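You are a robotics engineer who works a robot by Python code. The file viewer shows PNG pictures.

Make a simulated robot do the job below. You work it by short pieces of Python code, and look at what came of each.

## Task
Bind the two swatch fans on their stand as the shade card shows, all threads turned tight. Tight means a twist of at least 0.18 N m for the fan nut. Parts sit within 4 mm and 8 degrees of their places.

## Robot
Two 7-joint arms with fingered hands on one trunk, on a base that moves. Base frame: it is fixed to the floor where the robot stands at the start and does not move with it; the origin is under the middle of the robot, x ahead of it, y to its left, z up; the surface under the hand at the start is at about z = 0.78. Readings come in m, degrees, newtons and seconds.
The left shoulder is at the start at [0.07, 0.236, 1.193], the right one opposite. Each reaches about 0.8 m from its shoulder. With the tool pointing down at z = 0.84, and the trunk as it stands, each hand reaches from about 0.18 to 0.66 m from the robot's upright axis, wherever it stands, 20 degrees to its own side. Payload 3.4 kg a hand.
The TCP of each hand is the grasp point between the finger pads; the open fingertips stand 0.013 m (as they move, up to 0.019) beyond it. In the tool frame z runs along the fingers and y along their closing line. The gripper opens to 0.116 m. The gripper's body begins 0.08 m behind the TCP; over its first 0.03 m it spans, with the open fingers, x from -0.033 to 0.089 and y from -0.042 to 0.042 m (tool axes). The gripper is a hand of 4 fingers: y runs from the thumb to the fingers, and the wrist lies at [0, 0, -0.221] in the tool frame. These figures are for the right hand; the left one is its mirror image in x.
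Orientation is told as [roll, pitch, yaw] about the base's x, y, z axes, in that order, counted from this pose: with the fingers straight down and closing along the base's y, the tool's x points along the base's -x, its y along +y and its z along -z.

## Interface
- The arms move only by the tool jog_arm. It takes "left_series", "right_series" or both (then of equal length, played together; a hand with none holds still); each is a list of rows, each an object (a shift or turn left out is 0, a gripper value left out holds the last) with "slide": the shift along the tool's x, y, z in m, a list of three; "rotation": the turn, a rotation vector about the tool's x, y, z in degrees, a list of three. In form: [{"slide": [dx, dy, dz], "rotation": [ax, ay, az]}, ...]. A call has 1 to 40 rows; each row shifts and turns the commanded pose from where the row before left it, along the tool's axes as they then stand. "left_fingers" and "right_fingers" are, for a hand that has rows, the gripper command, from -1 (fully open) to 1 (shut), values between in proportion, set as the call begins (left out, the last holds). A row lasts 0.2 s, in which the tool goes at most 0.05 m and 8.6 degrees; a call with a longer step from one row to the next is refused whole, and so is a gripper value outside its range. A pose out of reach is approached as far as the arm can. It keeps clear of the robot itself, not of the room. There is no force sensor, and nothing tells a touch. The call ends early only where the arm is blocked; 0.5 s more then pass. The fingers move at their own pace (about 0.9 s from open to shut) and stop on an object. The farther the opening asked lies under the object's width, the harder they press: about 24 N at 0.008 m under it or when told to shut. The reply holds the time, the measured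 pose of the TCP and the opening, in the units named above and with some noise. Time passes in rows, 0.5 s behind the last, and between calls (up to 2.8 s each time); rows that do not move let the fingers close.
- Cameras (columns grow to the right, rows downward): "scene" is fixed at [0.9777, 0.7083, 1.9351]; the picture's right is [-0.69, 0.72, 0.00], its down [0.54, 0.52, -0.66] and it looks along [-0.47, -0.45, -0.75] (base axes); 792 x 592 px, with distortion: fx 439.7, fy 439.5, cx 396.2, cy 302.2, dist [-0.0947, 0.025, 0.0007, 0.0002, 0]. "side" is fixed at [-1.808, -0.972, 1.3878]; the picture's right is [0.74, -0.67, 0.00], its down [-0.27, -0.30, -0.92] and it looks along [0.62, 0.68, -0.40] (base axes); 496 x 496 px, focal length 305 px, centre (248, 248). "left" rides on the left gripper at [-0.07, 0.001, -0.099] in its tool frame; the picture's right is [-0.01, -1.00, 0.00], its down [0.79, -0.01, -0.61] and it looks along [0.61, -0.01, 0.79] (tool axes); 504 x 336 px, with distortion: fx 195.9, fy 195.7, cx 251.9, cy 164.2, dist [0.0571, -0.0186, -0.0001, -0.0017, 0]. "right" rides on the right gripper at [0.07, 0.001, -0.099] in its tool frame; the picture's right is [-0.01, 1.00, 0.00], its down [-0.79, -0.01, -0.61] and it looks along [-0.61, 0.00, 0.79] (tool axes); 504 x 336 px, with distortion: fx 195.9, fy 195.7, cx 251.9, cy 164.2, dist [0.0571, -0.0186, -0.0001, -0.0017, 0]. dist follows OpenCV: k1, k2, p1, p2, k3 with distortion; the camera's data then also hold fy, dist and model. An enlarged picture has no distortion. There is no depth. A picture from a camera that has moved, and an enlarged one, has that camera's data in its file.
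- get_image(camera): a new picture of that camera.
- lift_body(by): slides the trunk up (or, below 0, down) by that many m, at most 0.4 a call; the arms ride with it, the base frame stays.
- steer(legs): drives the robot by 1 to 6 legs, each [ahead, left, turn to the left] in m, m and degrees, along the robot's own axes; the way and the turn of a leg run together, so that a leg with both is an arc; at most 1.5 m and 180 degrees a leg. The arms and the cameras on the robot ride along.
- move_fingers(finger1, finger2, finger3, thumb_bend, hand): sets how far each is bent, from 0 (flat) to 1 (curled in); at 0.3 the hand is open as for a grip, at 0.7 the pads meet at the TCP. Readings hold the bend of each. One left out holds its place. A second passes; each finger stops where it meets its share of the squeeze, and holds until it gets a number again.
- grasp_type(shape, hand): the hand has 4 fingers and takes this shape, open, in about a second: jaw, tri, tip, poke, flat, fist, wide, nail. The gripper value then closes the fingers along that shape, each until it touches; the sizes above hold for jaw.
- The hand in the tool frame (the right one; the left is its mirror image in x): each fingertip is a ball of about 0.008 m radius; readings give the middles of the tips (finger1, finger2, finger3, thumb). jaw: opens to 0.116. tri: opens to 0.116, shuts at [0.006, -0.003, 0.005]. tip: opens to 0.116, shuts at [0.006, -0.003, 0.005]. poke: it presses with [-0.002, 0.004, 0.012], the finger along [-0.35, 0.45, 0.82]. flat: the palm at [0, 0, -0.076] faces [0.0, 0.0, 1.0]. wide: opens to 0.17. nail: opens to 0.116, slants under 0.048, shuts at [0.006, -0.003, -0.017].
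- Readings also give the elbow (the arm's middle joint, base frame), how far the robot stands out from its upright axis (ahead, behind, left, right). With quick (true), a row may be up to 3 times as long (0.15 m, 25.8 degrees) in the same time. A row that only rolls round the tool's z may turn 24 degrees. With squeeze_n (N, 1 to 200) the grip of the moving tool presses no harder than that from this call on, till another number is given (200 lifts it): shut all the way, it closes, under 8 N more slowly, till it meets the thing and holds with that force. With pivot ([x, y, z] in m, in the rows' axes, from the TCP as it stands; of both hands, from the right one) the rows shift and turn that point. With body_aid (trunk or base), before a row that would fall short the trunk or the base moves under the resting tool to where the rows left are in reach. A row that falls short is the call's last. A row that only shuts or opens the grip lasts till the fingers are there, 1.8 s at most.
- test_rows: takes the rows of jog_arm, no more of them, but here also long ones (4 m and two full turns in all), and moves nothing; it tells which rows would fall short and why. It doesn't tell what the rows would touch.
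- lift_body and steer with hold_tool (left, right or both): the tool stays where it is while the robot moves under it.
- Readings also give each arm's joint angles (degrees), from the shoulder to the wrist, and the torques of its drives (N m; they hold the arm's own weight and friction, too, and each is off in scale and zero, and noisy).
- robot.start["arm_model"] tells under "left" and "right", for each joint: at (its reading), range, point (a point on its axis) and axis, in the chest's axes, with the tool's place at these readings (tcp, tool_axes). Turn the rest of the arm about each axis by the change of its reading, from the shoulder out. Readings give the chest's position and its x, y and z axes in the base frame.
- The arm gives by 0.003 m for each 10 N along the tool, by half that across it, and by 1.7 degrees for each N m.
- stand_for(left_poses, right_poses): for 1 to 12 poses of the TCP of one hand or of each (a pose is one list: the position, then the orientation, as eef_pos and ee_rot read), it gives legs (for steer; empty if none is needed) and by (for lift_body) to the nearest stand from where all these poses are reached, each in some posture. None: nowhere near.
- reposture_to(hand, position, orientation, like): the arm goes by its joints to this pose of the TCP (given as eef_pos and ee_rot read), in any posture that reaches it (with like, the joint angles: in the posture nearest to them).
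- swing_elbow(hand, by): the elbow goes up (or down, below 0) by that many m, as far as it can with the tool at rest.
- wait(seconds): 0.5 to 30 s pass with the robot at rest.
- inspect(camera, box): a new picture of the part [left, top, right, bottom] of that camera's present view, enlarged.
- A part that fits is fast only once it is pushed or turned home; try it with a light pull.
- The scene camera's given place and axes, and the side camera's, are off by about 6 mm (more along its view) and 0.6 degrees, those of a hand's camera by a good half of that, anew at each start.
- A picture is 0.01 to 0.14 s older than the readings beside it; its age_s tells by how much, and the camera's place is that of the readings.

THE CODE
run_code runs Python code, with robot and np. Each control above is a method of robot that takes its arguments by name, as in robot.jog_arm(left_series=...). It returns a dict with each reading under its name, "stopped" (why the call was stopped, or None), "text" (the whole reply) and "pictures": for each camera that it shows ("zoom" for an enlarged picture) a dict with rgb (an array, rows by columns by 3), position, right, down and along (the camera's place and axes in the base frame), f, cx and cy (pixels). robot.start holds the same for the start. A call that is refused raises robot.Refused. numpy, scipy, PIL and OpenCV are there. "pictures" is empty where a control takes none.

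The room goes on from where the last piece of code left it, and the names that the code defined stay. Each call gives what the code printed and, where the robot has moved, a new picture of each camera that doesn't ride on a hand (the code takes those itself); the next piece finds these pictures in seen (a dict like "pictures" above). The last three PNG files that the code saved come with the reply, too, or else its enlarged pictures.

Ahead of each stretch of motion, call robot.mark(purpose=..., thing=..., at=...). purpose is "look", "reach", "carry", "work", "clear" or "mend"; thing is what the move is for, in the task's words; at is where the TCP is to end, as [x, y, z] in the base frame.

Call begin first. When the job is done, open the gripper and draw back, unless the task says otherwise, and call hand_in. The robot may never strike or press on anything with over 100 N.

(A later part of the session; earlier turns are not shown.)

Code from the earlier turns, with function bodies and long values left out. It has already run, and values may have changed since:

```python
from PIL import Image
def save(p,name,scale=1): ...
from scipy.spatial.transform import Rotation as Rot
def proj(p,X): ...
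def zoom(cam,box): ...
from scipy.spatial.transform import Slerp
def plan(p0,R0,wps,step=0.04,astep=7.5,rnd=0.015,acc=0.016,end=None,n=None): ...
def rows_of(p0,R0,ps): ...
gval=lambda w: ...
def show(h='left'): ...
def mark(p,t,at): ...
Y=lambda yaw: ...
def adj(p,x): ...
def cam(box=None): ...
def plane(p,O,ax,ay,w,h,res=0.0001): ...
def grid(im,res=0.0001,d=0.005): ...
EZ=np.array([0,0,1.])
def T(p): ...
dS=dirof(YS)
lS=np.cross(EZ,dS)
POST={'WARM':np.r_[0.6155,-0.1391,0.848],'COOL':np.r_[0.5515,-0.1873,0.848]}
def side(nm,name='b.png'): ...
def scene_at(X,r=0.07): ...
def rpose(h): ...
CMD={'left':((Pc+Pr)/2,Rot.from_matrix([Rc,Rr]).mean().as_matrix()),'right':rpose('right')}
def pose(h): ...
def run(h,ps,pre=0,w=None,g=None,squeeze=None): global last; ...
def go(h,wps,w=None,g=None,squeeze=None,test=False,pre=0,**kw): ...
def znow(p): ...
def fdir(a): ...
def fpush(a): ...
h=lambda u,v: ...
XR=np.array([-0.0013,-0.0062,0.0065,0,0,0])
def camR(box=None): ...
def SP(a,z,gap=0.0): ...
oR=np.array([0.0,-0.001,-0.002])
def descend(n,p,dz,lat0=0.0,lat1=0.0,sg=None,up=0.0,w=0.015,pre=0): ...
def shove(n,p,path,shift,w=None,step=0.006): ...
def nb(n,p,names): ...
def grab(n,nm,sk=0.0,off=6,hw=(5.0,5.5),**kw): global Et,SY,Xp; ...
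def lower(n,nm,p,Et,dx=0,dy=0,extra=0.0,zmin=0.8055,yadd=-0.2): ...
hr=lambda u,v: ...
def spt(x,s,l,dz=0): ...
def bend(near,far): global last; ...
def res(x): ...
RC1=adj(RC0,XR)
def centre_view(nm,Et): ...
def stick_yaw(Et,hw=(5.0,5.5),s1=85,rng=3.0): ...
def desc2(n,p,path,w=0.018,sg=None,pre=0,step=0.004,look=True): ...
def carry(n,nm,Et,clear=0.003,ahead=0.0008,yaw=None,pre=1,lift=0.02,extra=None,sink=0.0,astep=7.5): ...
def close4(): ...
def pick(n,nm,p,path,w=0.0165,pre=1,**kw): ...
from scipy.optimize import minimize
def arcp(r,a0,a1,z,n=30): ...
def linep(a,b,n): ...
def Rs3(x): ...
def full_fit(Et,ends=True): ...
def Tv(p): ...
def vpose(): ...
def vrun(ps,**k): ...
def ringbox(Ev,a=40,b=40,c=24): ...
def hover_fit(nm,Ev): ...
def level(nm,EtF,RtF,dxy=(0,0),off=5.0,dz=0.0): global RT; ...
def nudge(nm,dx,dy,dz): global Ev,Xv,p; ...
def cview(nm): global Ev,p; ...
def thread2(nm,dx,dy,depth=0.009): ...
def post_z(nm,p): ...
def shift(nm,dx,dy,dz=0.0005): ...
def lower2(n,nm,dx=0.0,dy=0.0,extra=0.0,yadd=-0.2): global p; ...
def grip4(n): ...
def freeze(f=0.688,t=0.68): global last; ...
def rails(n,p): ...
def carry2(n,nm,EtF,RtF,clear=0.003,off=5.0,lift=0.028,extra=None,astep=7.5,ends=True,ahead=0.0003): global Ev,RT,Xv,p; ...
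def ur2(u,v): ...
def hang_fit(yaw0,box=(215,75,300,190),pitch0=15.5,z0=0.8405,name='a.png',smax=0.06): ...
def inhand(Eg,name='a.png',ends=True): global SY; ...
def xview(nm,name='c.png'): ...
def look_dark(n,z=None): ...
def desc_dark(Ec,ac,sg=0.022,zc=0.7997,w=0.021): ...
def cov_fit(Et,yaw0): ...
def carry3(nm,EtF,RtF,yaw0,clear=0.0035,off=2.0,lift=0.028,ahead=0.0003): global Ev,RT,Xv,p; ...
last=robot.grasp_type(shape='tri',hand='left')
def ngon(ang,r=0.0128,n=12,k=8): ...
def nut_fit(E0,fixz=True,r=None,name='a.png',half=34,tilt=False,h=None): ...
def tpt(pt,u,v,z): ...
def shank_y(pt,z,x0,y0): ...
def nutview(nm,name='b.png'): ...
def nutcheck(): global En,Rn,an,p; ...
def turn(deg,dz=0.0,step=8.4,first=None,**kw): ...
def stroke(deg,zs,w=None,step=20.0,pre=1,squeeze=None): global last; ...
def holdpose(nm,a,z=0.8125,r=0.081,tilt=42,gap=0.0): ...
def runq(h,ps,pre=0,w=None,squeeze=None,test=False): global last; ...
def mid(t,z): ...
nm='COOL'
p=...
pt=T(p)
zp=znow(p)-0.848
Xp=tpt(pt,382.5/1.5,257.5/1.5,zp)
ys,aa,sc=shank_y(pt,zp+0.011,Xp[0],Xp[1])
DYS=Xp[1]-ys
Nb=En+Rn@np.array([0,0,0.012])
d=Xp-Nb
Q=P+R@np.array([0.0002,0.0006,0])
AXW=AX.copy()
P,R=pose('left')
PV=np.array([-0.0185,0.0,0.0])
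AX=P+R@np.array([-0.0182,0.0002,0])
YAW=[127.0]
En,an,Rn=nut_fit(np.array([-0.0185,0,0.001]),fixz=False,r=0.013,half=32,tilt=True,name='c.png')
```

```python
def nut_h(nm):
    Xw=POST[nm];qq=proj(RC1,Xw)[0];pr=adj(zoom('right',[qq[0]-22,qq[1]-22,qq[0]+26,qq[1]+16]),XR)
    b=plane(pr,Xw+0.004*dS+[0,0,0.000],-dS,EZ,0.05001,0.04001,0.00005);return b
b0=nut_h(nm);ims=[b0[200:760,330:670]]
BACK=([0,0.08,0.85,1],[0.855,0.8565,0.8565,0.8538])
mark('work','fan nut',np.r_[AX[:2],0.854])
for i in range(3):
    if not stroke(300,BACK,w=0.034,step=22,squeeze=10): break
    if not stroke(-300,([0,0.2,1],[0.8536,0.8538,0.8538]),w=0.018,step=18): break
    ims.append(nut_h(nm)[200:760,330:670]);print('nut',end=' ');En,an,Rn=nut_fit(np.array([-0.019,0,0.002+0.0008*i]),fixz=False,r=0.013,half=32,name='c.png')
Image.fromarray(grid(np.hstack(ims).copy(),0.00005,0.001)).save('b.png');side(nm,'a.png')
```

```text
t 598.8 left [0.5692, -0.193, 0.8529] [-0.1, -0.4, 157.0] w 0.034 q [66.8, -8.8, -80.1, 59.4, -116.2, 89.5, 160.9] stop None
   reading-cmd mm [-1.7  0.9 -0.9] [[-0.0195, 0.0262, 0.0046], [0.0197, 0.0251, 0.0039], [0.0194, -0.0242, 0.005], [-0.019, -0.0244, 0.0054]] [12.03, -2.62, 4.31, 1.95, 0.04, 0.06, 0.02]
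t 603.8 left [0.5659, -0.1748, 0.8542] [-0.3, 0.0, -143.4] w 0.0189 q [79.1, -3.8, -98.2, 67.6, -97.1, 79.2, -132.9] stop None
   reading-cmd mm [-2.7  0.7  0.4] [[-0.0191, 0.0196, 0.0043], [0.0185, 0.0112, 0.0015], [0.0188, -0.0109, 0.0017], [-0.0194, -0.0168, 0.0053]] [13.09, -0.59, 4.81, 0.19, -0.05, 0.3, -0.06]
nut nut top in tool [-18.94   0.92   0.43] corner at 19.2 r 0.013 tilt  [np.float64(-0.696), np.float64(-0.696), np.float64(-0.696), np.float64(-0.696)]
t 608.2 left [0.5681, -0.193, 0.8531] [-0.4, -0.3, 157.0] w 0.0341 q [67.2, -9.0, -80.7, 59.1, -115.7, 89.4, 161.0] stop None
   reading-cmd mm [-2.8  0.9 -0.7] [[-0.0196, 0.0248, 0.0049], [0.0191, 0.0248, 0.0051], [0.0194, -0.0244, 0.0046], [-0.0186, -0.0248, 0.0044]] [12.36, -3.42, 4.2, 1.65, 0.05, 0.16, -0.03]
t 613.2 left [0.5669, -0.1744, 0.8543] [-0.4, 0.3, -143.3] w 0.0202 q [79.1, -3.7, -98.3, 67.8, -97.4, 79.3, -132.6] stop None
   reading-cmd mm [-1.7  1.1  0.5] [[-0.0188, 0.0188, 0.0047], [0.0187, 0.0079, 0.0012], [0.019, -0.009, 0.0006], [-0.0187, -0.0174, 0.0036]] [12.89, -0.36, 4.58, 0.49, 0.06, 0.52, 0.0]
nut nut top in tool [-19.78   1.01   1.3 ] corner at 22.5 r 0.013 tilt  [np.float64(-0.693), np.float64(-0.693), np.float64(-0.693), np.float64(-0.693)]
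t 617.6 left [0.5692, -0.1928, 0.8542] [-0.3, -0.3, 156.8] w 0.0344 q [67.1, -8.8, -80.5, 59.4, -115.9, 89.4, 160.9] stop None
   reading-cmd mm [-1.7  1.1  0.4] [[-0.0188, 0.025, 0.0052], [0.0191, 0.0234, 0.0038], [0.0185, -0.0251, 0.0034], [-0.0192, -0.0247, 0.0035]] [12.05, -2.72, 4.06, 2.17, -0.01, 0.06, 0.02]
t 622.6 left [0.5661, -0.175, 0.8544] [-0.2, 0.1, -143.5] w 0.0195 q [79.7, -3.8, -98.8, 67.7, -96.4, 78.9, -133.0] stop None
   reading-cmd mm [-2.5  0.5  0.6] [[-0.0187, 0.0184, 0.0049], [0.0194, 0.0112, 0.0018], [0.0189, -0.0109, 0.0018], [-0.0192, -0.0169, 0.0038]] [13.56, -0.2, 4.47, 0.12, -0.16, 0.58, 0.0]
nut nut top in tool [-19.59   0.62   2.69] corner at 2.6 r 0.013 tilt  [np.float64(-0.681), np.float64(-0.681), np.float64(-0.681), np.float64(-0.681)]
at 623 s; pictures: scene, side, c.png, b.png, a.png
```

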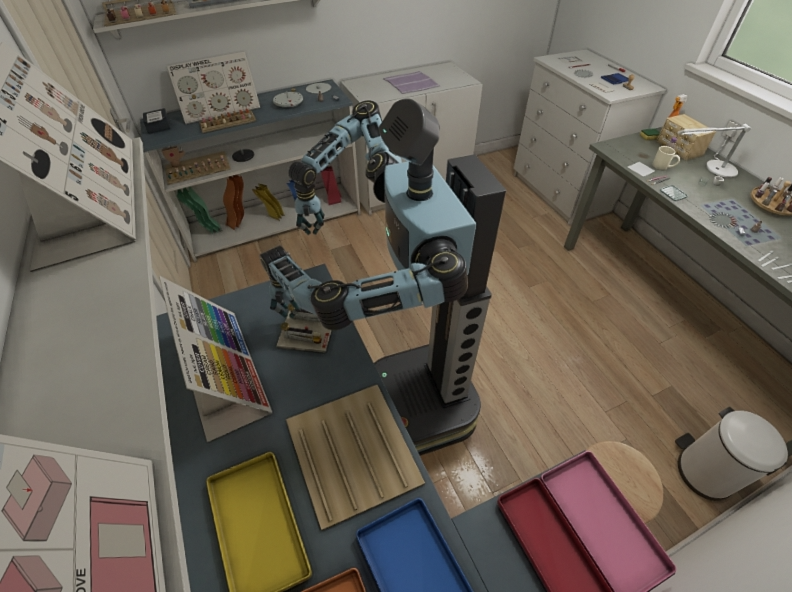

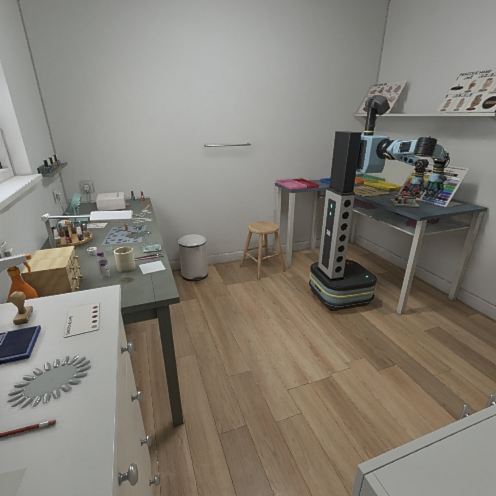

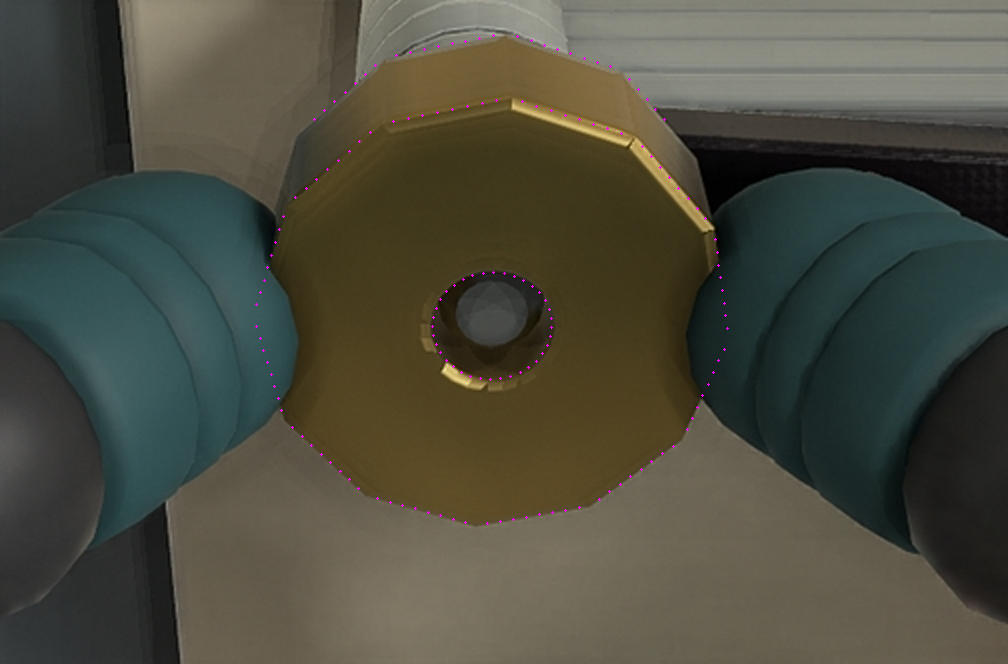

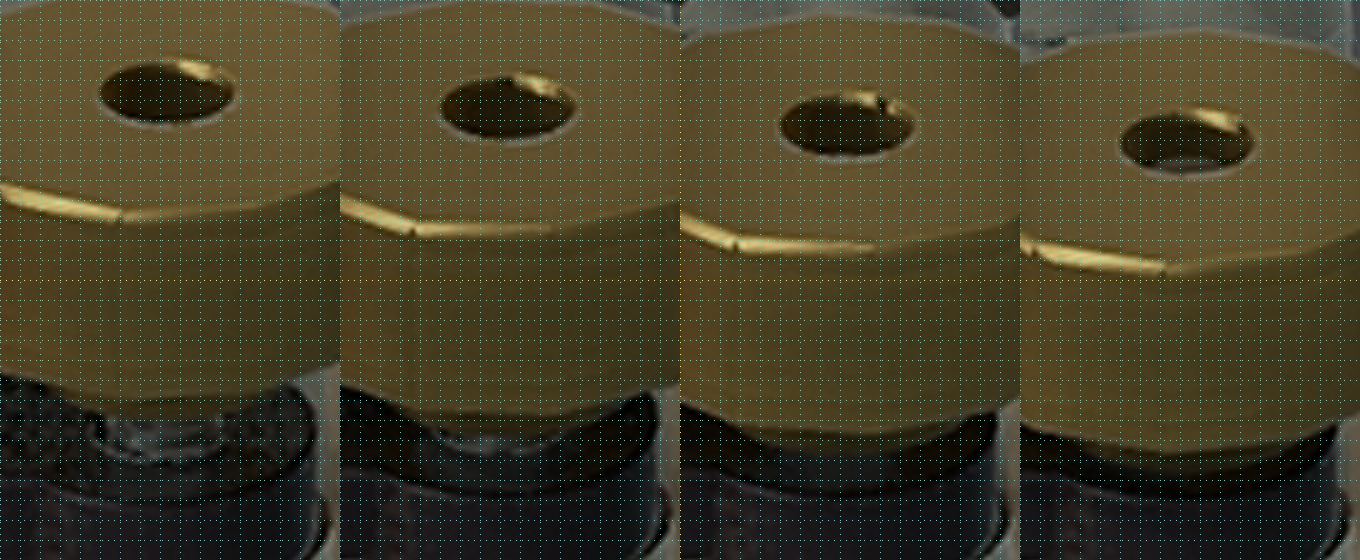

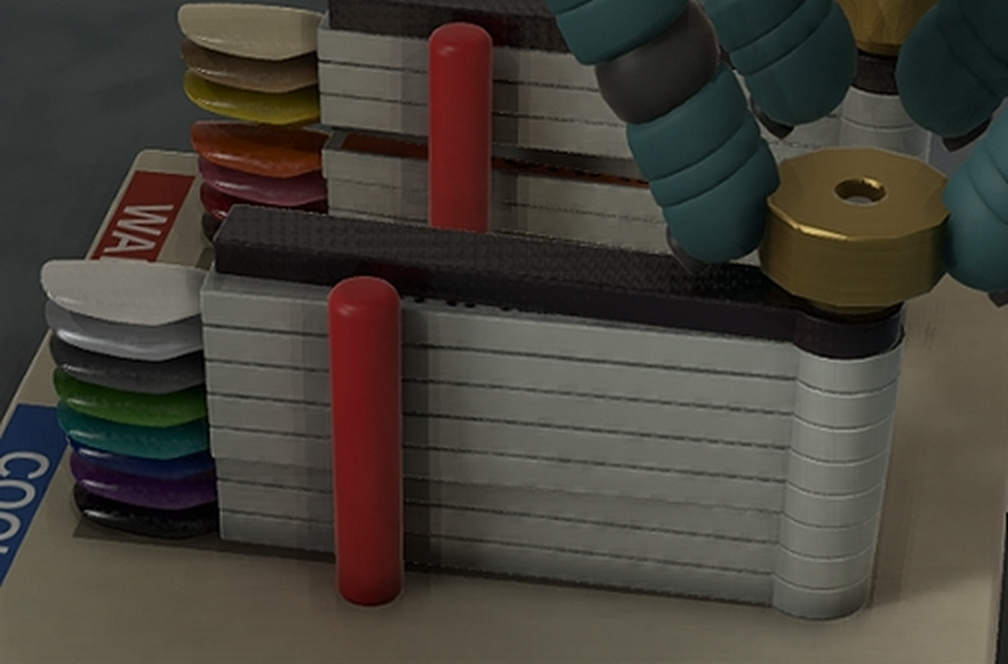

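```python
def nutgap(nm,n=4,z0=-0.008):
    Xw=POST[nm];qq=proj(RC1,Xw+[0,0,z0])[0];acc=[]
    for i in range(n):
        pr=adj(zoom('right',[qq[0]-14,qq[1]-10,qq[0]+14,qq[1]+10]),XR)
        acc.append(plane(pr,Xw+0.004*dS+[0,0,z0],-dS,EZ,0.030001,0.022001,0.00003).astype(float))
    return np.mean(acc,0),pr
b,pr=nutgap('COOL');g=(255*(np.clip(b/110,0,1))**0.6).astype(np.uint8);Image.fromarray(g).save('a.png');print(g.shape,pr['position'],POST['COOL']-pr['position'])
b,pr=nutgap('WARM');g=(255*(np.clip(b/110,0,1))**0.6).astype(np.uint8);Image.fromarray(g).save('b.png')
```

```text
(733, 1000, 3) [ 0.2597 -0.413   1.0224] [ 0.2916  0.2254 -0.1743]
at 623 s; pictures: a.png, b.png
```

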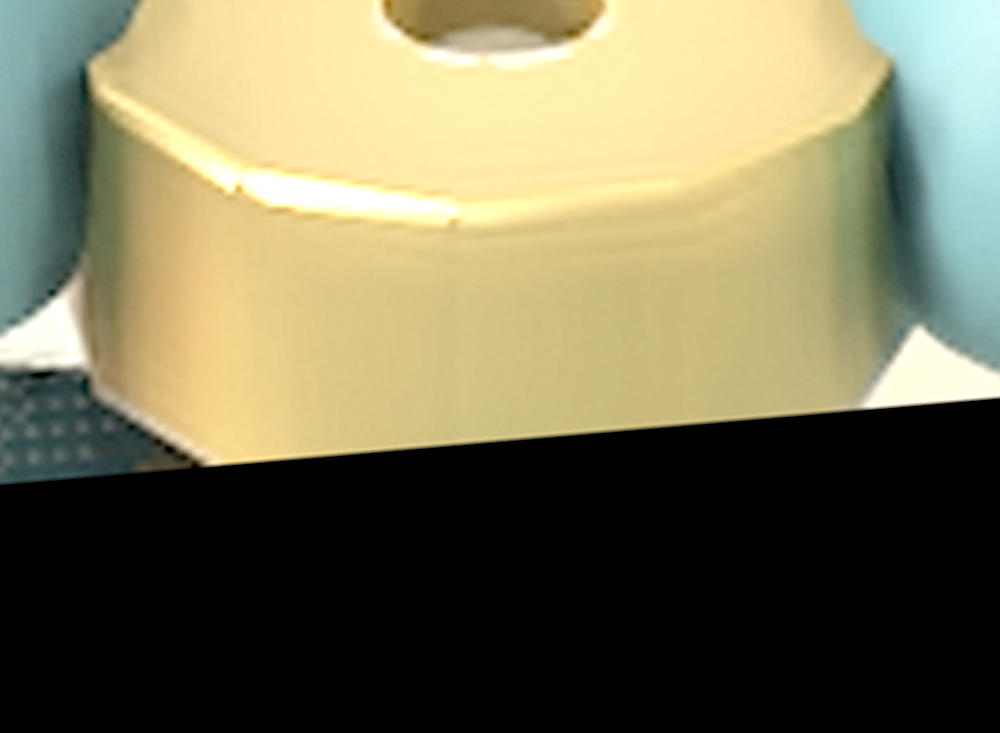

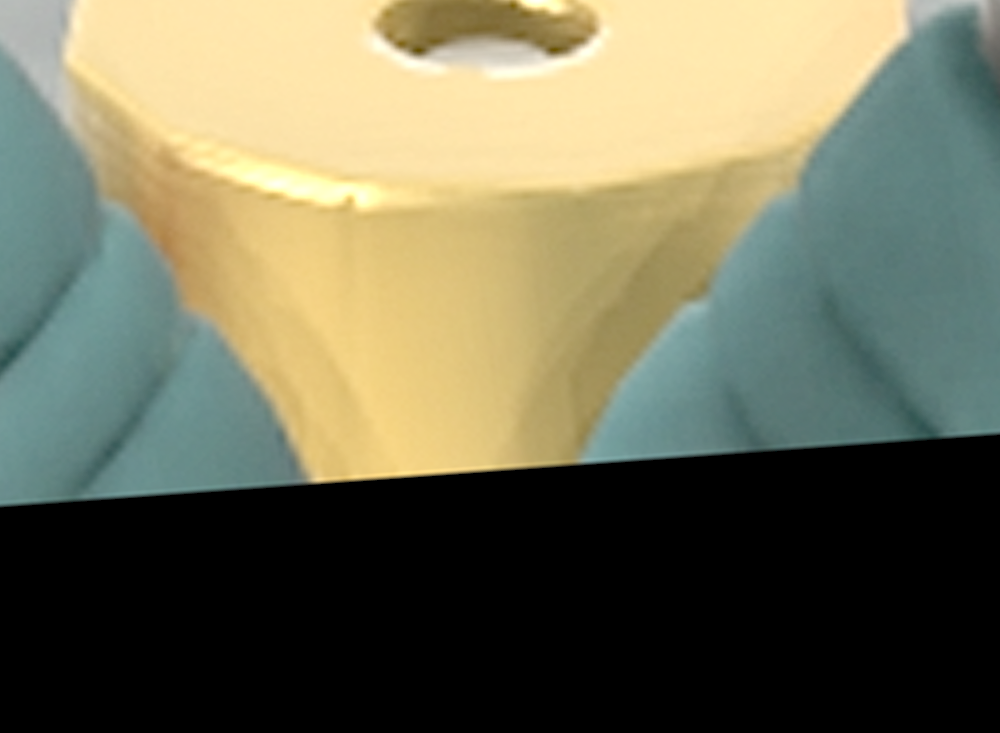

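```python
def nutgap(nm,n=6,z0=-0.007):
    Xw=POST[nm];qq=proj(RC1,Xw)[0];acc=[]
    for i in range(n):
        pr=adj(zoom('right',[qq[0]-22,qq[1]-22,qq[0]+26,qq[1]+16]),XR)
        acc.append(plane(pr,Xw+0.004*dS+[0,0,z0],-dS,EZ,0.030001,0.028001,0.00003).astype(float))
    return np.mean(acc,0),pr
b,pr=nutgap('COOL');g=(255*(np.clip(b/110,0,1))**0.7).astype(np.uint8);Image.fromarray(g).save('a.png');print(g.shape)
b,pr=nutgap('WARM');g=(255*(np.clip(b/110,0,1))**0.7).astype(np.uint8);Image.fromarray(g).save('b.png')
```

```text
(933, 1000, 3)
at 623 s; pictures: a.png, b.png
```

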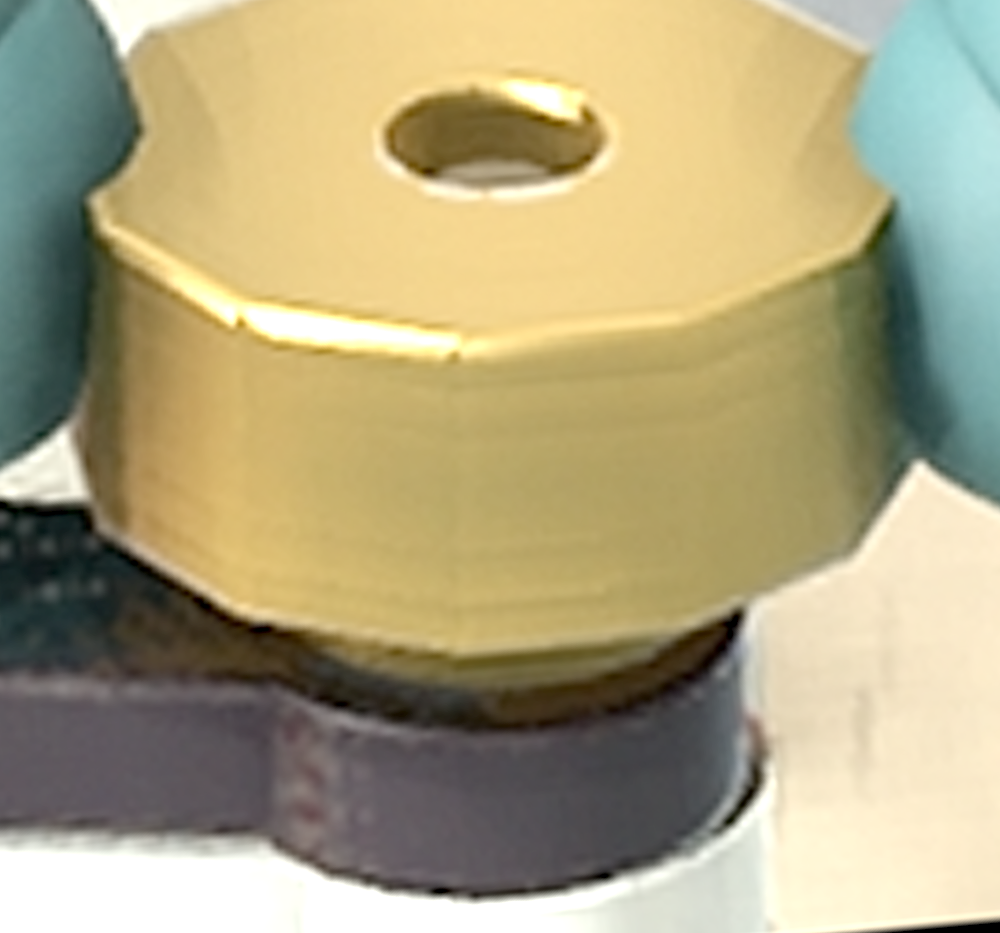

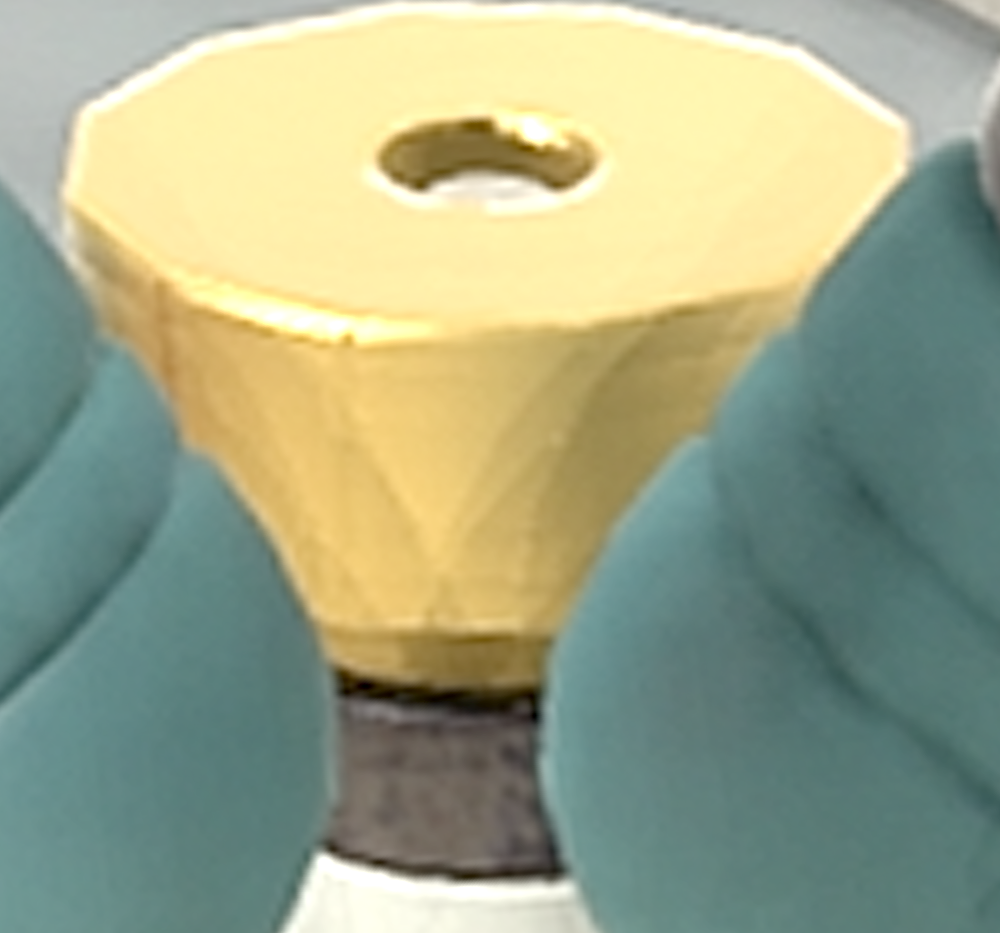

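```python
def hand_spheres(h,w):
    S=[];m=1 if h=='right' else -1
    for x in(0.019,-0.019):
        for s in(1,-1):
            K=np.array([[x,s*(0.008+w/2),0.005,0.009],[x,s*(0.035+w/5),-0.044,0.013],[x,s*0.028,-0.10,0.014]])
            for i in range(2):
                for t in np.linspace(0,1,7): S.append(K[i]+(K[i+1]-K[i])*t)
    for x in np.linspace(-0.018,0.074,7):
        for y in np.linspace(-0.027,0.027,5):
            for z in(-0.095,-0.115,-0.135): S.append([m*x,y*(1 if x<0.04 else 0.7),z,0.016])
    for z in np.linspace(-0.15,-0.24,6): S.append([0,0,z,0.05])
    return np.array(S)
def hs(h,w,P,R,elbow=None):
    S=hand_spheres(h,w);W=np.c_[P+S[:,:3]@R.T,S[:,3]]
    if elbow is not None:
        wr=P+R@np.array([0,0,-0.221]);W=np.vstack([W,[np.r_[wr+(np.array(elbow)-wr)*t,0.05] for t in np.linspace(0,1,10)]])
    return W
def clear(A,B): return (np.linalg.norm(A[:,None,:3]-B[None,:,:3],axis=2)-A[:,None,3]-B[None,:,3]).min()
elL=last['left_elbow'];print(elL)
for n_,ax in(('COOL',AX),('WARM',AXW)):
    for tilt in(42,48):
        X,Rr=holdpose(n_,0,tilt=tilt);B=hs('right',0.002,X,Rr)
        print(n_,tilt,'lowest',round((B[:,2]-B[:,3]).min(),4),[(y,int(1000*clear(hs('left',0.034,np.r_[ax[:2],0.853]-Y(y)@PV,Y(y),elL),B))) for y in range(170,-150,-15)])
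```

```text
[0.5918, 0.1224, 1.1399]
COOL 42 lowest 0.7918 [(170, 37), (155, 45), (140, 49), (125, 51), (110, 49), (95, 49), (80, 43), (65, 35), (50, 28), (35, 25), (20, 26), (5, 18), (-10, 11), (-25, 11), (-40, 16), (-55, 24), (-70, 22), (-85, 15), (-100, 11), (-115, 12), (-130, 21), (-145, 25)]
COOL 48 lowest 0.7915 [(170, 43), (155, 49), (140, 55), (125, 57), (110, 56), (95, 53), (80, 47), (65, 40), (50, 34), (35, 31), (20, 32), (5, 23), (-10, 16), (-25, 17), (-40, 19), (-55, 27), (-70, 24), (-85, 18), (-100, 16), (-115, 18), (-130, 26), (-145, 31)]
WARM 42 lowest 0.7918 [(170, 37), (155, 44), (140, 48), (125, 50), (110, 49), (95, 49), (80, 43), (65, 35), (50, 28), (35, 25), (20, 26), (5, 17), (-10, 11), (-25, 11), (-40, 16), (-55, 24), (-70, 21), (-85, 15), (-100, 10), (-115, 12), (-130, 21), (-145, 25)]
WARM 48 lowest 0.7915 [(170, 43), (155, 48), (140, 54), (125, 57), (110, 56), (95, 53), (80, 47), (65, 40), (50, 33), (35, 30), (20, 31), (5, 22), (-10, 16), (-25, 16), (-40, 19), (-55, 27), (-70, 24), (-85, 17), (-100, 16), (-115, 18), (-130, 26), (-145, 30)]
at 623 s; pictures: none, as the robot has not moved
```

```python
mark('work','fan nut',np.r_[AX[:2],0.854])
if stroke(300,BACK,w=0.034,step=22,squeeze=10):
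    stroke(-270,([0,0.2,1],[0.8534,0.8538,0.8538]),w=0.018,step=18)
b,pr=nutgap('COOL');g=(255*(np.clip(b/110,0,1))**0.7).astype(np.uint8);Image.fromarray(g).save('b.png');side(nm,'a.png')
En,an,Rn=nut_fit(np.array([-0.019,0,0.0035]),fixz=False,r=0.013,half=32,name='c.png')
```

```text
t 626.9 left [0.5691, -0.1934, 0.8555] [-0.2, -0.4, 156.8] w 0.035 q [67.8, -8.8, -81.5, 59.1, -114.6, 88.8, 160.8] stop None
   reading-cmd mm [-1.8  0.5  1.7] [[-0.0185, 0.0253, 0.0055], [0.0182, 0.0249, 0.0044], [0.0189, -0.0248, 0.0054], [-0.018, -0.0253, 0.0046]] [12.48, -3.5, 4.32, 1.53, 0.09, 0.11, 0.04]
t 631.4 left [0.5596, -0.1681, 0.8552] [-0.4, 0.3, -113.5] w 0.0202 q [78.4, -2.7, -97.5, 70.2, -98.3, 79.9, -101.4] stop None
   reading-cmd mm [-1.5  1.5  1.4] [[-0.0193, 0.0181, 0.0044], [0.0182, 0.0088, 0.001], [0.0185, -0.0069, 0.0007], [-0.019, -0.0184, 0.0042]] [13.56, -1.29, 5.63, 0.35, -0.12, -0.23, -0.04]
nut top in tool [-19.65  -0.7    3.58] corner at 0.3 r 0.013 tilt  [np.float64(-0.66), np.float64(-0.66), np.float64(-0.66), np.float64(-0.66)]
at 631 s; pictures: scene, side, b.png, a.png, c.png
```

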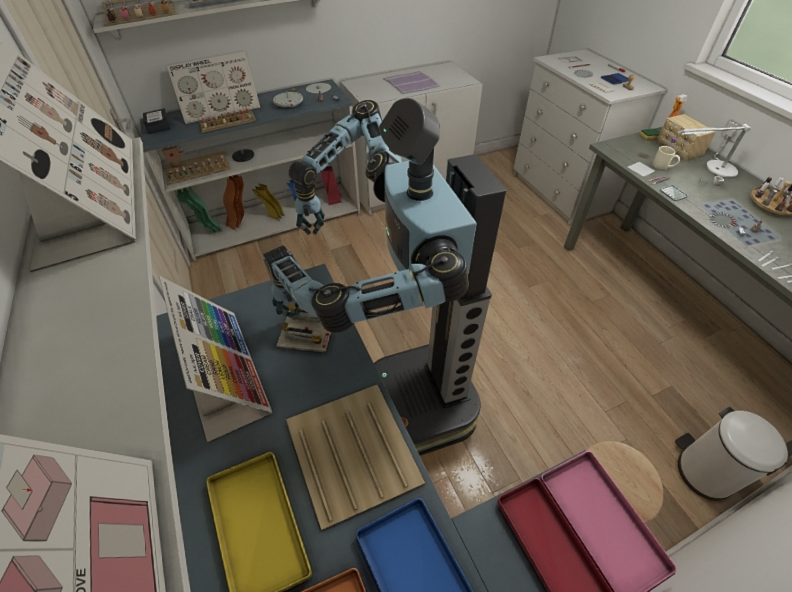

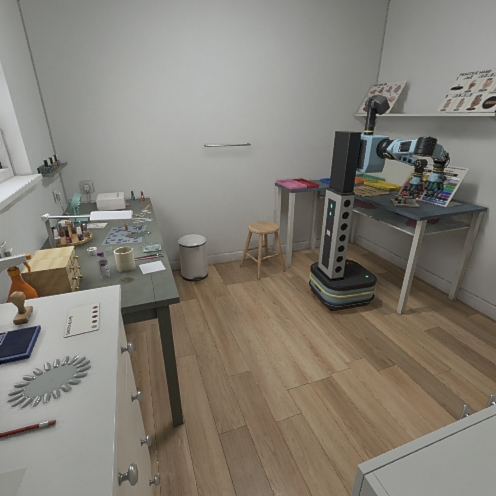

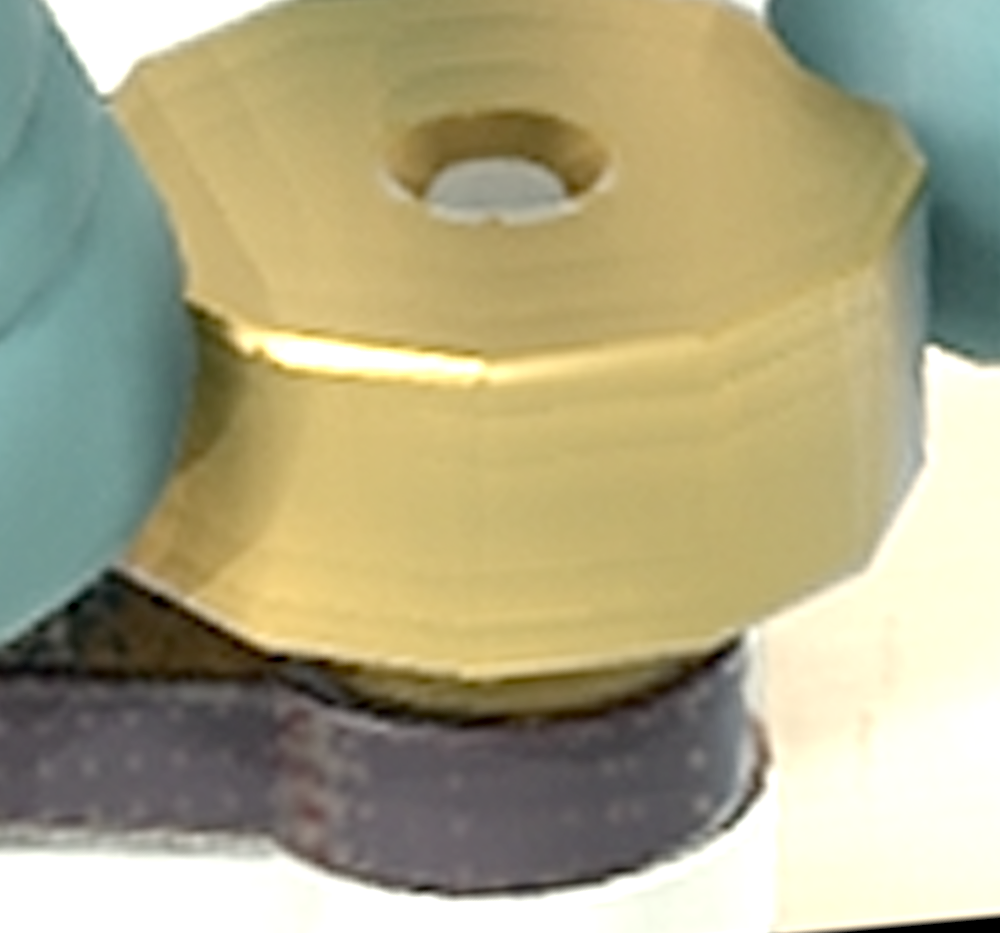

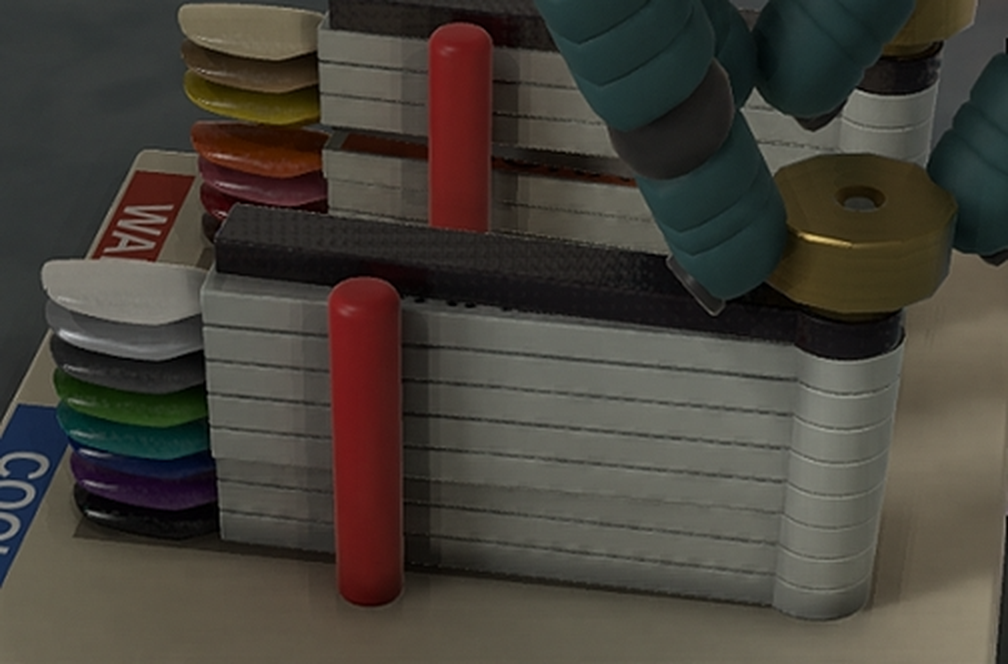

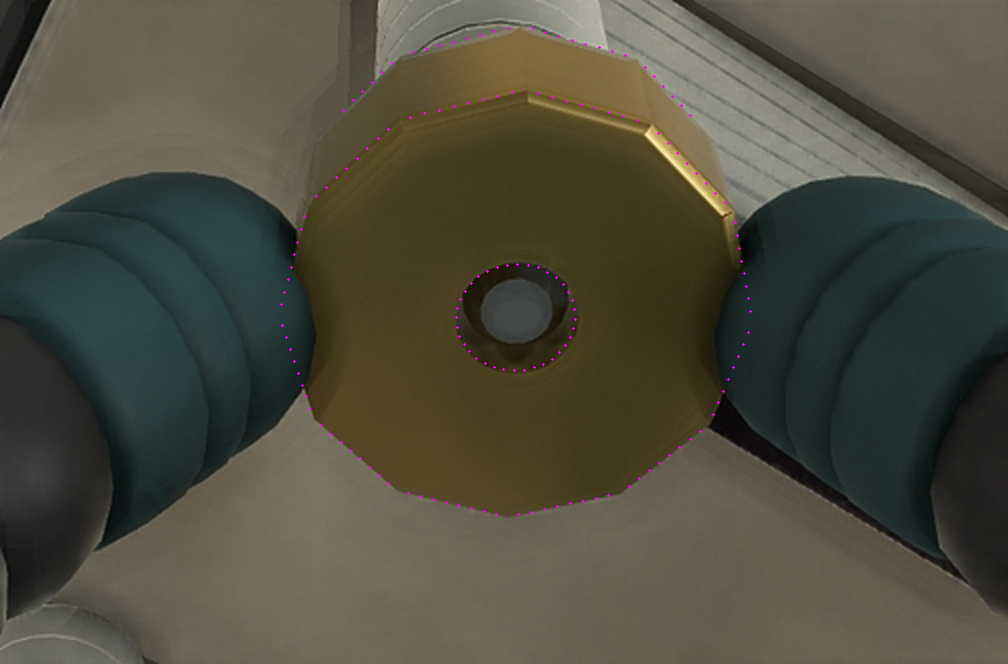

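```python
def hp(nm,lat,z=0.8125,r=0.086,tilt=42,yaw=3.0):
    """right hand beside the fan; lat: how far the flank stands back from the squared fan's side"""
    f=fdir(yaw);d=fpush(yaw);X=POST[nm]+r*dS-(0.0335+lat)*lS;X[2]=z;c,s=np.cos(np.radians(tilt)),np.sin(np.radians(tilt))
    return X+oR,np.stack([d,c*f-s*EZ,-c*EZ-s*f],1)
def obst(ang):
    O={}
    for n_ in('WARM','COOL'):
        f=fdir(ang[n_]);S=[]
        for z in np.arange(0.7945,0.835,0.005):
            for s in np.arange(0,0.0851,0.004): S.append(np.r_[(POST[n_]+s*f)[:2],z,0.0055])
            if z<0.832:
                for s in np.arange(0.096,0.1081,0.004): S.append(np.r_[(POST[n_]+s*f)[:2],z,0.007])
        O[n_]=np.array(S);O[n_+'pin']=np.array([np.r_[(POST[n_]+0.066*dS+0.0108*lS)[:2],z,0.005] for z in np.arange(0.792,0.8315,0.003)])
        O[n_+'nut']=np.array([np.r_[POST[n_][:2],0.842,0.014]])
    return O
def hs2(P,R):
    W=hs('right',0.001,P-oR,R);W[:56,3]-=0.001
    N=np.array([[x+dx,s*0.013,0.012] for x in(.019,-.019) for s in(1,-1) for dx in(-.003,.003)]);return np.vstack([W,np.c_[P-oR+N@R.T,np.full(len(N),0.002)]])
O=obst({'WARM':2,'COOL':2.5})
for lat in(0.008,0.007,0.006,0.004,0):
    for r in(0.086,0.092):
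        W=hs2(*hp('COOL',lat,r=r));print(lat,r,{k:round(1000*clear(W,v),1) for k,v in O.items()},round((W[:,2]-W[:,3]).min(),4))
P,R=pose('right');X1,R1=hp('COOL',0.007,z=0.868,r=0.105);X2,R2=hp('COOL',0.007,z=0.850,r=0.094)
Rm=Slerp([0,1],Rot.from_matrix([R,R1]))(0.62).as_matrix();Xm=np.array([0.455,-0.215,0.885])
wpsR=[(Xm,Rm),(X1,R1),(X2,R2)]
psR=plan(P,R,wpsR,step=0.03,astep=7,rnd=0.012,acc=0.01,end=0.005)
sh=np.array([0.16,-0.133,1.193]);yy=np.linspace(-113,157,len(psR))
for (p_,Q_),y in zip(psR,yy):
    W=hs2(p_,Q_);print(np.round(p_,3),round(np.linalg.norm(p_+Q_@[0,0,-0.221]-sh),3),'left',[int(1000*clear(W,hs('left',0.034,np.r_[AX[:2],0.856]-Y(k)@PV,Y(k),elL))) for k in(-113,y,157)],'stand',int(1000*min(clear(W,v) for v in O.values())))
print(runq('right',psR,test=True))
```

```text
0.008 0.086 {'WARM': np.float64(5.8), 'WARMpin': np.float64(-0.2), 'WARMnut': np.float64(59.3), 'COOL': np.float64(2.6), 'COOLpin': np.float64(21.8), 'COOLnut': np.float64(61.8)} 0.7929
0.008 0.092 {'WARM': np.float64(6.2), 'WARMpin': np.float64(2.8), 'WARMnut': np.float64(64.9), 'COOL': np.float64(3.0), 'COOLpin': np.float64(23.9), 'COOLnut': np.float64(67.2)} 0.7929
0.007 0.086 {'WARM': np.float64(6.7), 'WARMpin': np.float64(0.8), 'WARMnut': np.float64(59.5), 'COOL': np.float64(1.6), 'COOLpin': np.float64(20.8), 'COOLnut': np.float64(61.6)} 0.7929
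0.007 0.092 {'WARM': np.float64(7.2), 'WARMpin': np.float64(3.5), 'WARMnut': np.float64(65.1), 'COOL': np.float64(2.0), 'COOLpin': np.float64(23.0), 'COOLnut': np.float64(67.0)} 0.7929
0.006 0.086 {'WARM': np.float64(7.7), 'WARMpin': np.float64(1.7), 'WARMnut': np.float64(59.8), 'COOL': np.float64(0.6), 'COOLpin': np.float64(19.9), 'COOLnut': np.float64(61.3)} 0.7929
0.006 0.092 {'WARM': np.float64(8.1), 'WARMpin': np.float64(4.3), 'WARMnut': np.float64(65.3), 'COOL': np.float64(1.0), 'COOLpin': np.float64(22.0), 'COOLnut': np.float64(66.8)} 0.7929
0.004 0.086 {'WARM': np.float64(9.6), 'WARMpin': np.float64(3.3), 'WARMnut': np.float64(60.3), 'COOL': np.float64(-1.4), 'COOLpin': np.float64(18.0), 'COOLnut': np.float64(60.9)} 0.7929
0.004 0.092 {'WARM': np.float64(10.1), 'WARMpin': np.float64(5.9), 'WARMnut': np.float64(65.8), 'COOL': np.float64(-0.9), 'COOLpin': np.float64(20.1), 'COOLnut': np.float64(66.4)} 0.7929
0 0.086 {'WARM': np.float64(13.5), 'WARMpin': np.float64(6.7), 'WARMnut': np.float64(61.6), 'COOL': np.float64(-5.4), 'COOLpin': np.float64(14.3), 'COOLnut': np.float64(60.1)} 0.7929
0 0.092 {'WARM': np.float64(14.1), 'WARMpin': np.float64(9.3), 'WARMnut': np.float64(67.0), 'COOL': np.float64(-4.9), 'COOLpin': np.float64(16.4), 'COOLnut': np.float64(65.8)} 0.7929
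[ 0.314 -0.354  0.928] 0.268 left [181, 181, 197] stand 259
[ 0.33  -0.338  0.923] 0.256 left [159, 166, 174] stand 236
[ 0.351 -0.318  0.917] 0.243 left [131, 149, 145] stand 207
[ 0.372 -0.297  0.91 ] 0.235 left [103, 116, 116] stand 178
[ 0.392 -0.277  0.904] 0.233 left [76, 85, 87] stand 150
[ 0.413 -0.256  0.898] 0.237 left [50, 57, 58] stand 122
[ 0.434 -0.236  0.891] 0.246 left [27, 32, 29] stand 94
[ 0.454 -0.214  0.885] 0.26 left [15, 14, 3] stand 68
[ 0.468 -0.189  0.881] 0.273 left [6, -9, -16] stand 43
[ 0.481 -0.162  0.878] 0.291 left [-2, 0, -13] stand 25
[ 0.494 -0.135  0.874] 0.312 left [-4, 15, 1] stand 16
[ 0.506 -0.111  0.87 ] 0.335 left [10, 14, 11] stand 16
[ 0.515 -0.093  0.867] 0.355 left [18, 22, 26] stand 13
[ 0.522 -0.086  0.86 ] 0.367 left [21, 32, 35] stand 9
[ 0.525 -0.088  0.852] 0.373 left [19, 32, 38] stand 6
[ 0.527 -0.089  0.848] 0.376 left [18, 40, 40] stand 5
every row is in reach
right fingertips at the last pose, as now bent (base frame): [[0.508, -0.094, 0.838], [0.54, -0.073, 0.838], [0.549, -0.087, 0.853], [0.517, -0.108, 0.853]]
at 631 s; pictures: scene, side
```

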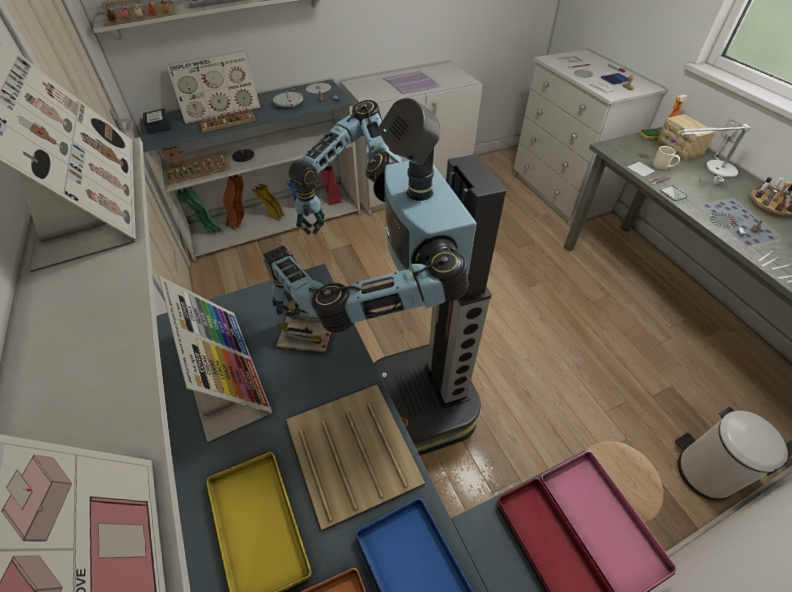

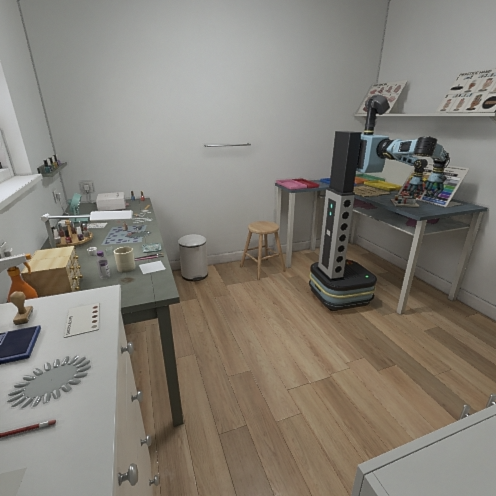

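```python
P,R=pose('right');X1,R1=hp('COOL',0.007,z=0.862,r=0.128);X2,R2=hp('COOL',0.007,z=0.850,r=0.105)
SLr=Slerp([0,1],Rot.from_matrix([R,R1]));OA=np.vstack(list(O.values()))[::3]
LH={k:hs('left',0.034,np.r_[AX[:2],0.856]-Y(k)@PV,Y(k),elL)[::2] for k in range(-113,158,15)}
def evalpath(x,verbose=False,n=18):
    wps=[(x[0:3],SLr(np.clip(x[3],0,1)).as_matrix()),(x[4:7],SLr(np.clip(x[7],0,1)).as_matrix()),(X1,R1),(X2,R2)]
    ps_=plan(P,R,wps,step=0.03,astep=7,rnd=0.012,acc=0.01,end=0.005,n=n);c=0
    for i,(p_,Q_) in enumerate(ps_):
        W=hs2(p_,Q_);dw=np.linalg.norm(p_+Q_@[0,0,-0.221]-sh);y=-113+15*int(round(min(1,max(0,(i-1)/(n-4)))*18))
        cl=min(clear(W[::2],LH[k]) for k in {y,max(-113,y-30),min(157,y+30)});cs=clear(W[:56:2],OA);zt=(W[:,2]-W[:,3]).min()-0.78
        c+=1e3*max(0,0.243-dw)**2*10+1e3*max(0,0.045-cl)**2+1e3*max(0,0.015-cs)**2*3+1e3*max(0,0.035-zt)**2
        if verbose: print(np.round(p_,3),y,round(dw,3),int(cl*1000),int(cs*1000),int(zt*1000))
    L=np.linalg.norm(np.diff(np.array([P]+[q for q,_ in ps_]),axis=0),axis=1).sum()
    return (c+0.3*L) if not verbose else ps_
x0=np.array([0.385,-0.29,0.86,0.45,0.45,-0.17,0.85,1.0])
s=minimize(evalpath,x0,method='Nelder-Mead',options=dict(initial_simplex=np.vstack([x0,x0+np.diag([.02,.02,.02,.1,.02,.02,.02,-.1])]),maxfev=400))
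print(s.x,s.fun);psR=evalpath(s.x,True)
print(runq('right',psR,test=True))
```

```text
[ 0.4022 -0.2622  0.8309  0.4979  0.4125 -0.1463  0.8566  0.9384] 0.36353653268901487
[ 0.313 -0.355  0.924] -113 0.269 183 259 131
[ 0.326 -0.342  0.911] -113 0.258 165 239 117
[ 0.342 -0.325  0.893] -98 0.248 141 212 99
[ 0.359 -0.307  0.876] -68 0.243 127 186 81
[ 0.376 -0.29   0.859] -53 0.244 102 161 63
[ 0.392 -0.272  0.842] -38 0.25 78 136 45
[ 0.403 -0.25   0.834] -23 0.251 59 113 37
[ 0.406 -0.222  0.84 ] 7 0.243 50 94 42
[ 0.408 -0.193  0.846] 22 0.243 45 77 48
[ 0.411 -0.164  0.853] 37 0.252 48 66 54
[ 0.422 -0.139  0.857] 67 0.27 52 50 59
[ 0.443 -0.119  0.858] 82 0.294 48 27 60
[ 0.465 -0.099  0.858] 97 0.319 48 16 60
[ 0.485 -0.081  0.859] 112 0.342 51 21 61
[ 0.501 -0.07   0.859] 142 0.361 51 20 61
[ 0.511 -0.071  0.855] 157 0.37 49 16 57
[ 0.518 -0.077  0.85 ] 157 0.373 44 10 52
[ 0.521 -0.08   0.848] 157 0.375 42 7 50
every row is in reach
right fingertips at the last pose, as now bent (base frame): [[0.501, -0.086, 0.838], [0.533, -0.064, 0.838], [0.542, -0.078, 0.853], [0.51, -0.099, 0.853]]
at 631 s; pictures: scene, side
```

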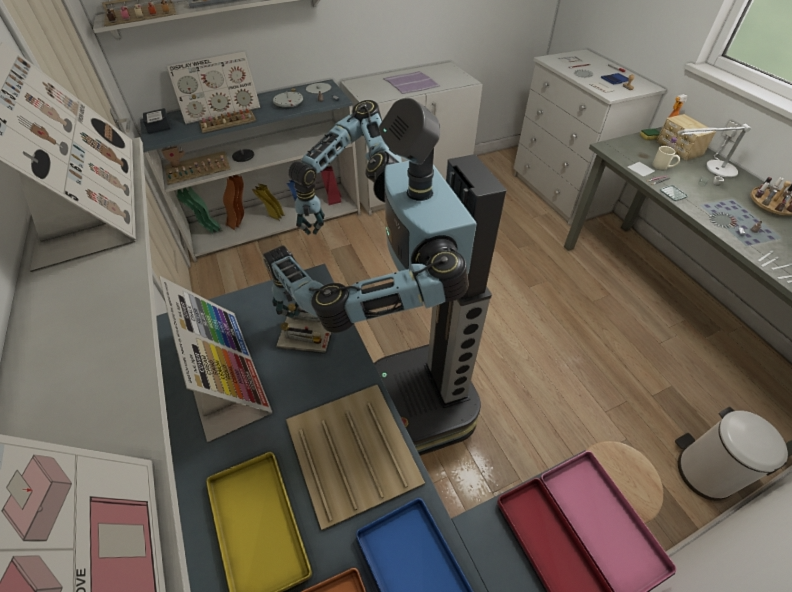

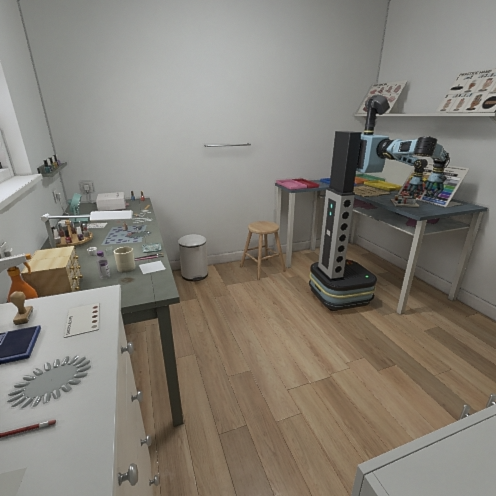

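```python
def both(psL,psR,wl=None,wr=None,squeeze=None,test=False):
    global last
    a={'left_series':rows_of(*pose('left'),psL),'right_series':rows_of(*pose('right'),psR)}
    if test: return robot.test_rows(**a)['text']
    if max(np.linalg.norm(r['rotation']) for h in a for r in a[h])>8.55: a['quick']=True
    if wl is not None: a['left_fingers']=gval(wl)
    if wr is not None: a['right_fingers']=gval(wr)
    if squeeze is not None: a['squeeze_n']=squeeze
    last=robot.jog_arm(**a);CMD['left']=psL[-1];CMD['right']=psR[-1]
    if last['stopped']:
        print('STOPPED',last['text'])
        for h in('left','right'): CMD[h]=rpose(h)
    for h in('left','right'): show(h);print('   reading-cmd mm',np.round((rpose(h)[0]-CMD[h][0])*1000,1))
    return not last['stopped']
n=len(psR);y0=YAW[0];v=np.r_[0,0.5,np.ones(n-5),0.7,0.3,0];t=np.cumsum(v)/v.sum()
psL=[(np.r_[AX[:2],np.interp(s_,[0,0.05,0.85,1],[0.855,0.8565,0.8565,0.853])]-Y(y0+270*s_)@PV,Y(y0+270*s_)) for s_ in t]
txt=both(psL,psR,test=True);print(txt[:200])
if txt.startswith('every row'):
    mark('reach','cool fan',hp('COOL',0)[0])
    if both(psL,psR,wl=0.034,wr=0.001): YAW[0]=157.0
    print(last['chest position'],last['right_elbow'],last['right_fingertips'])
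    pr=camR();save(pr,'a.png',2);save(cam(),'b.png',2);ps=scene_at(np.r_[0.55,-0.125,0.81],0.085);save(ps,'c.png',1.2)
```

```text
every row is in reach
left fingertips at the last pose, as now bent (base frame): [[0.545, -0.202, 0.849], [0.583, -0.209, 0.852], [0.589, -0.194, 0.852], [0.559, -0.168, 0.85]]
right fingertips at th
t 636.5 left [0.5686, -0.1924, 0.8539] [-0.1, -0.1, 156.5] w 0.0344 q [67.7, -8.7, -81.4, 59.8, -114.9, 89.0, 161.3] stop None
   reading-cmd mm [-2.3  1.5  0.9]
t 636.5 right [0.5199, -0.0798, 0.8511] [-42.1, 0.0, 34.0] w 0.0002 q [81.9, 0.1, -118.2, 112.1, 48.0, -103.6, -31.8] stop None
   reading-cmd mm [-0.6  0.6  3.1]
[0.2104, 0.1121, 1.1921] [0.4104, -0.2337, 1.1405] [[0.0188, 0.006, 0.0035], [-0.0193, 0.0053, 0.0041], [-0.0197, -0.006, 0.0036], [0.0192, -0.0054, 0.0046]]
at 636 s; pictures: scene, side, a.png, b.png, c.png
```

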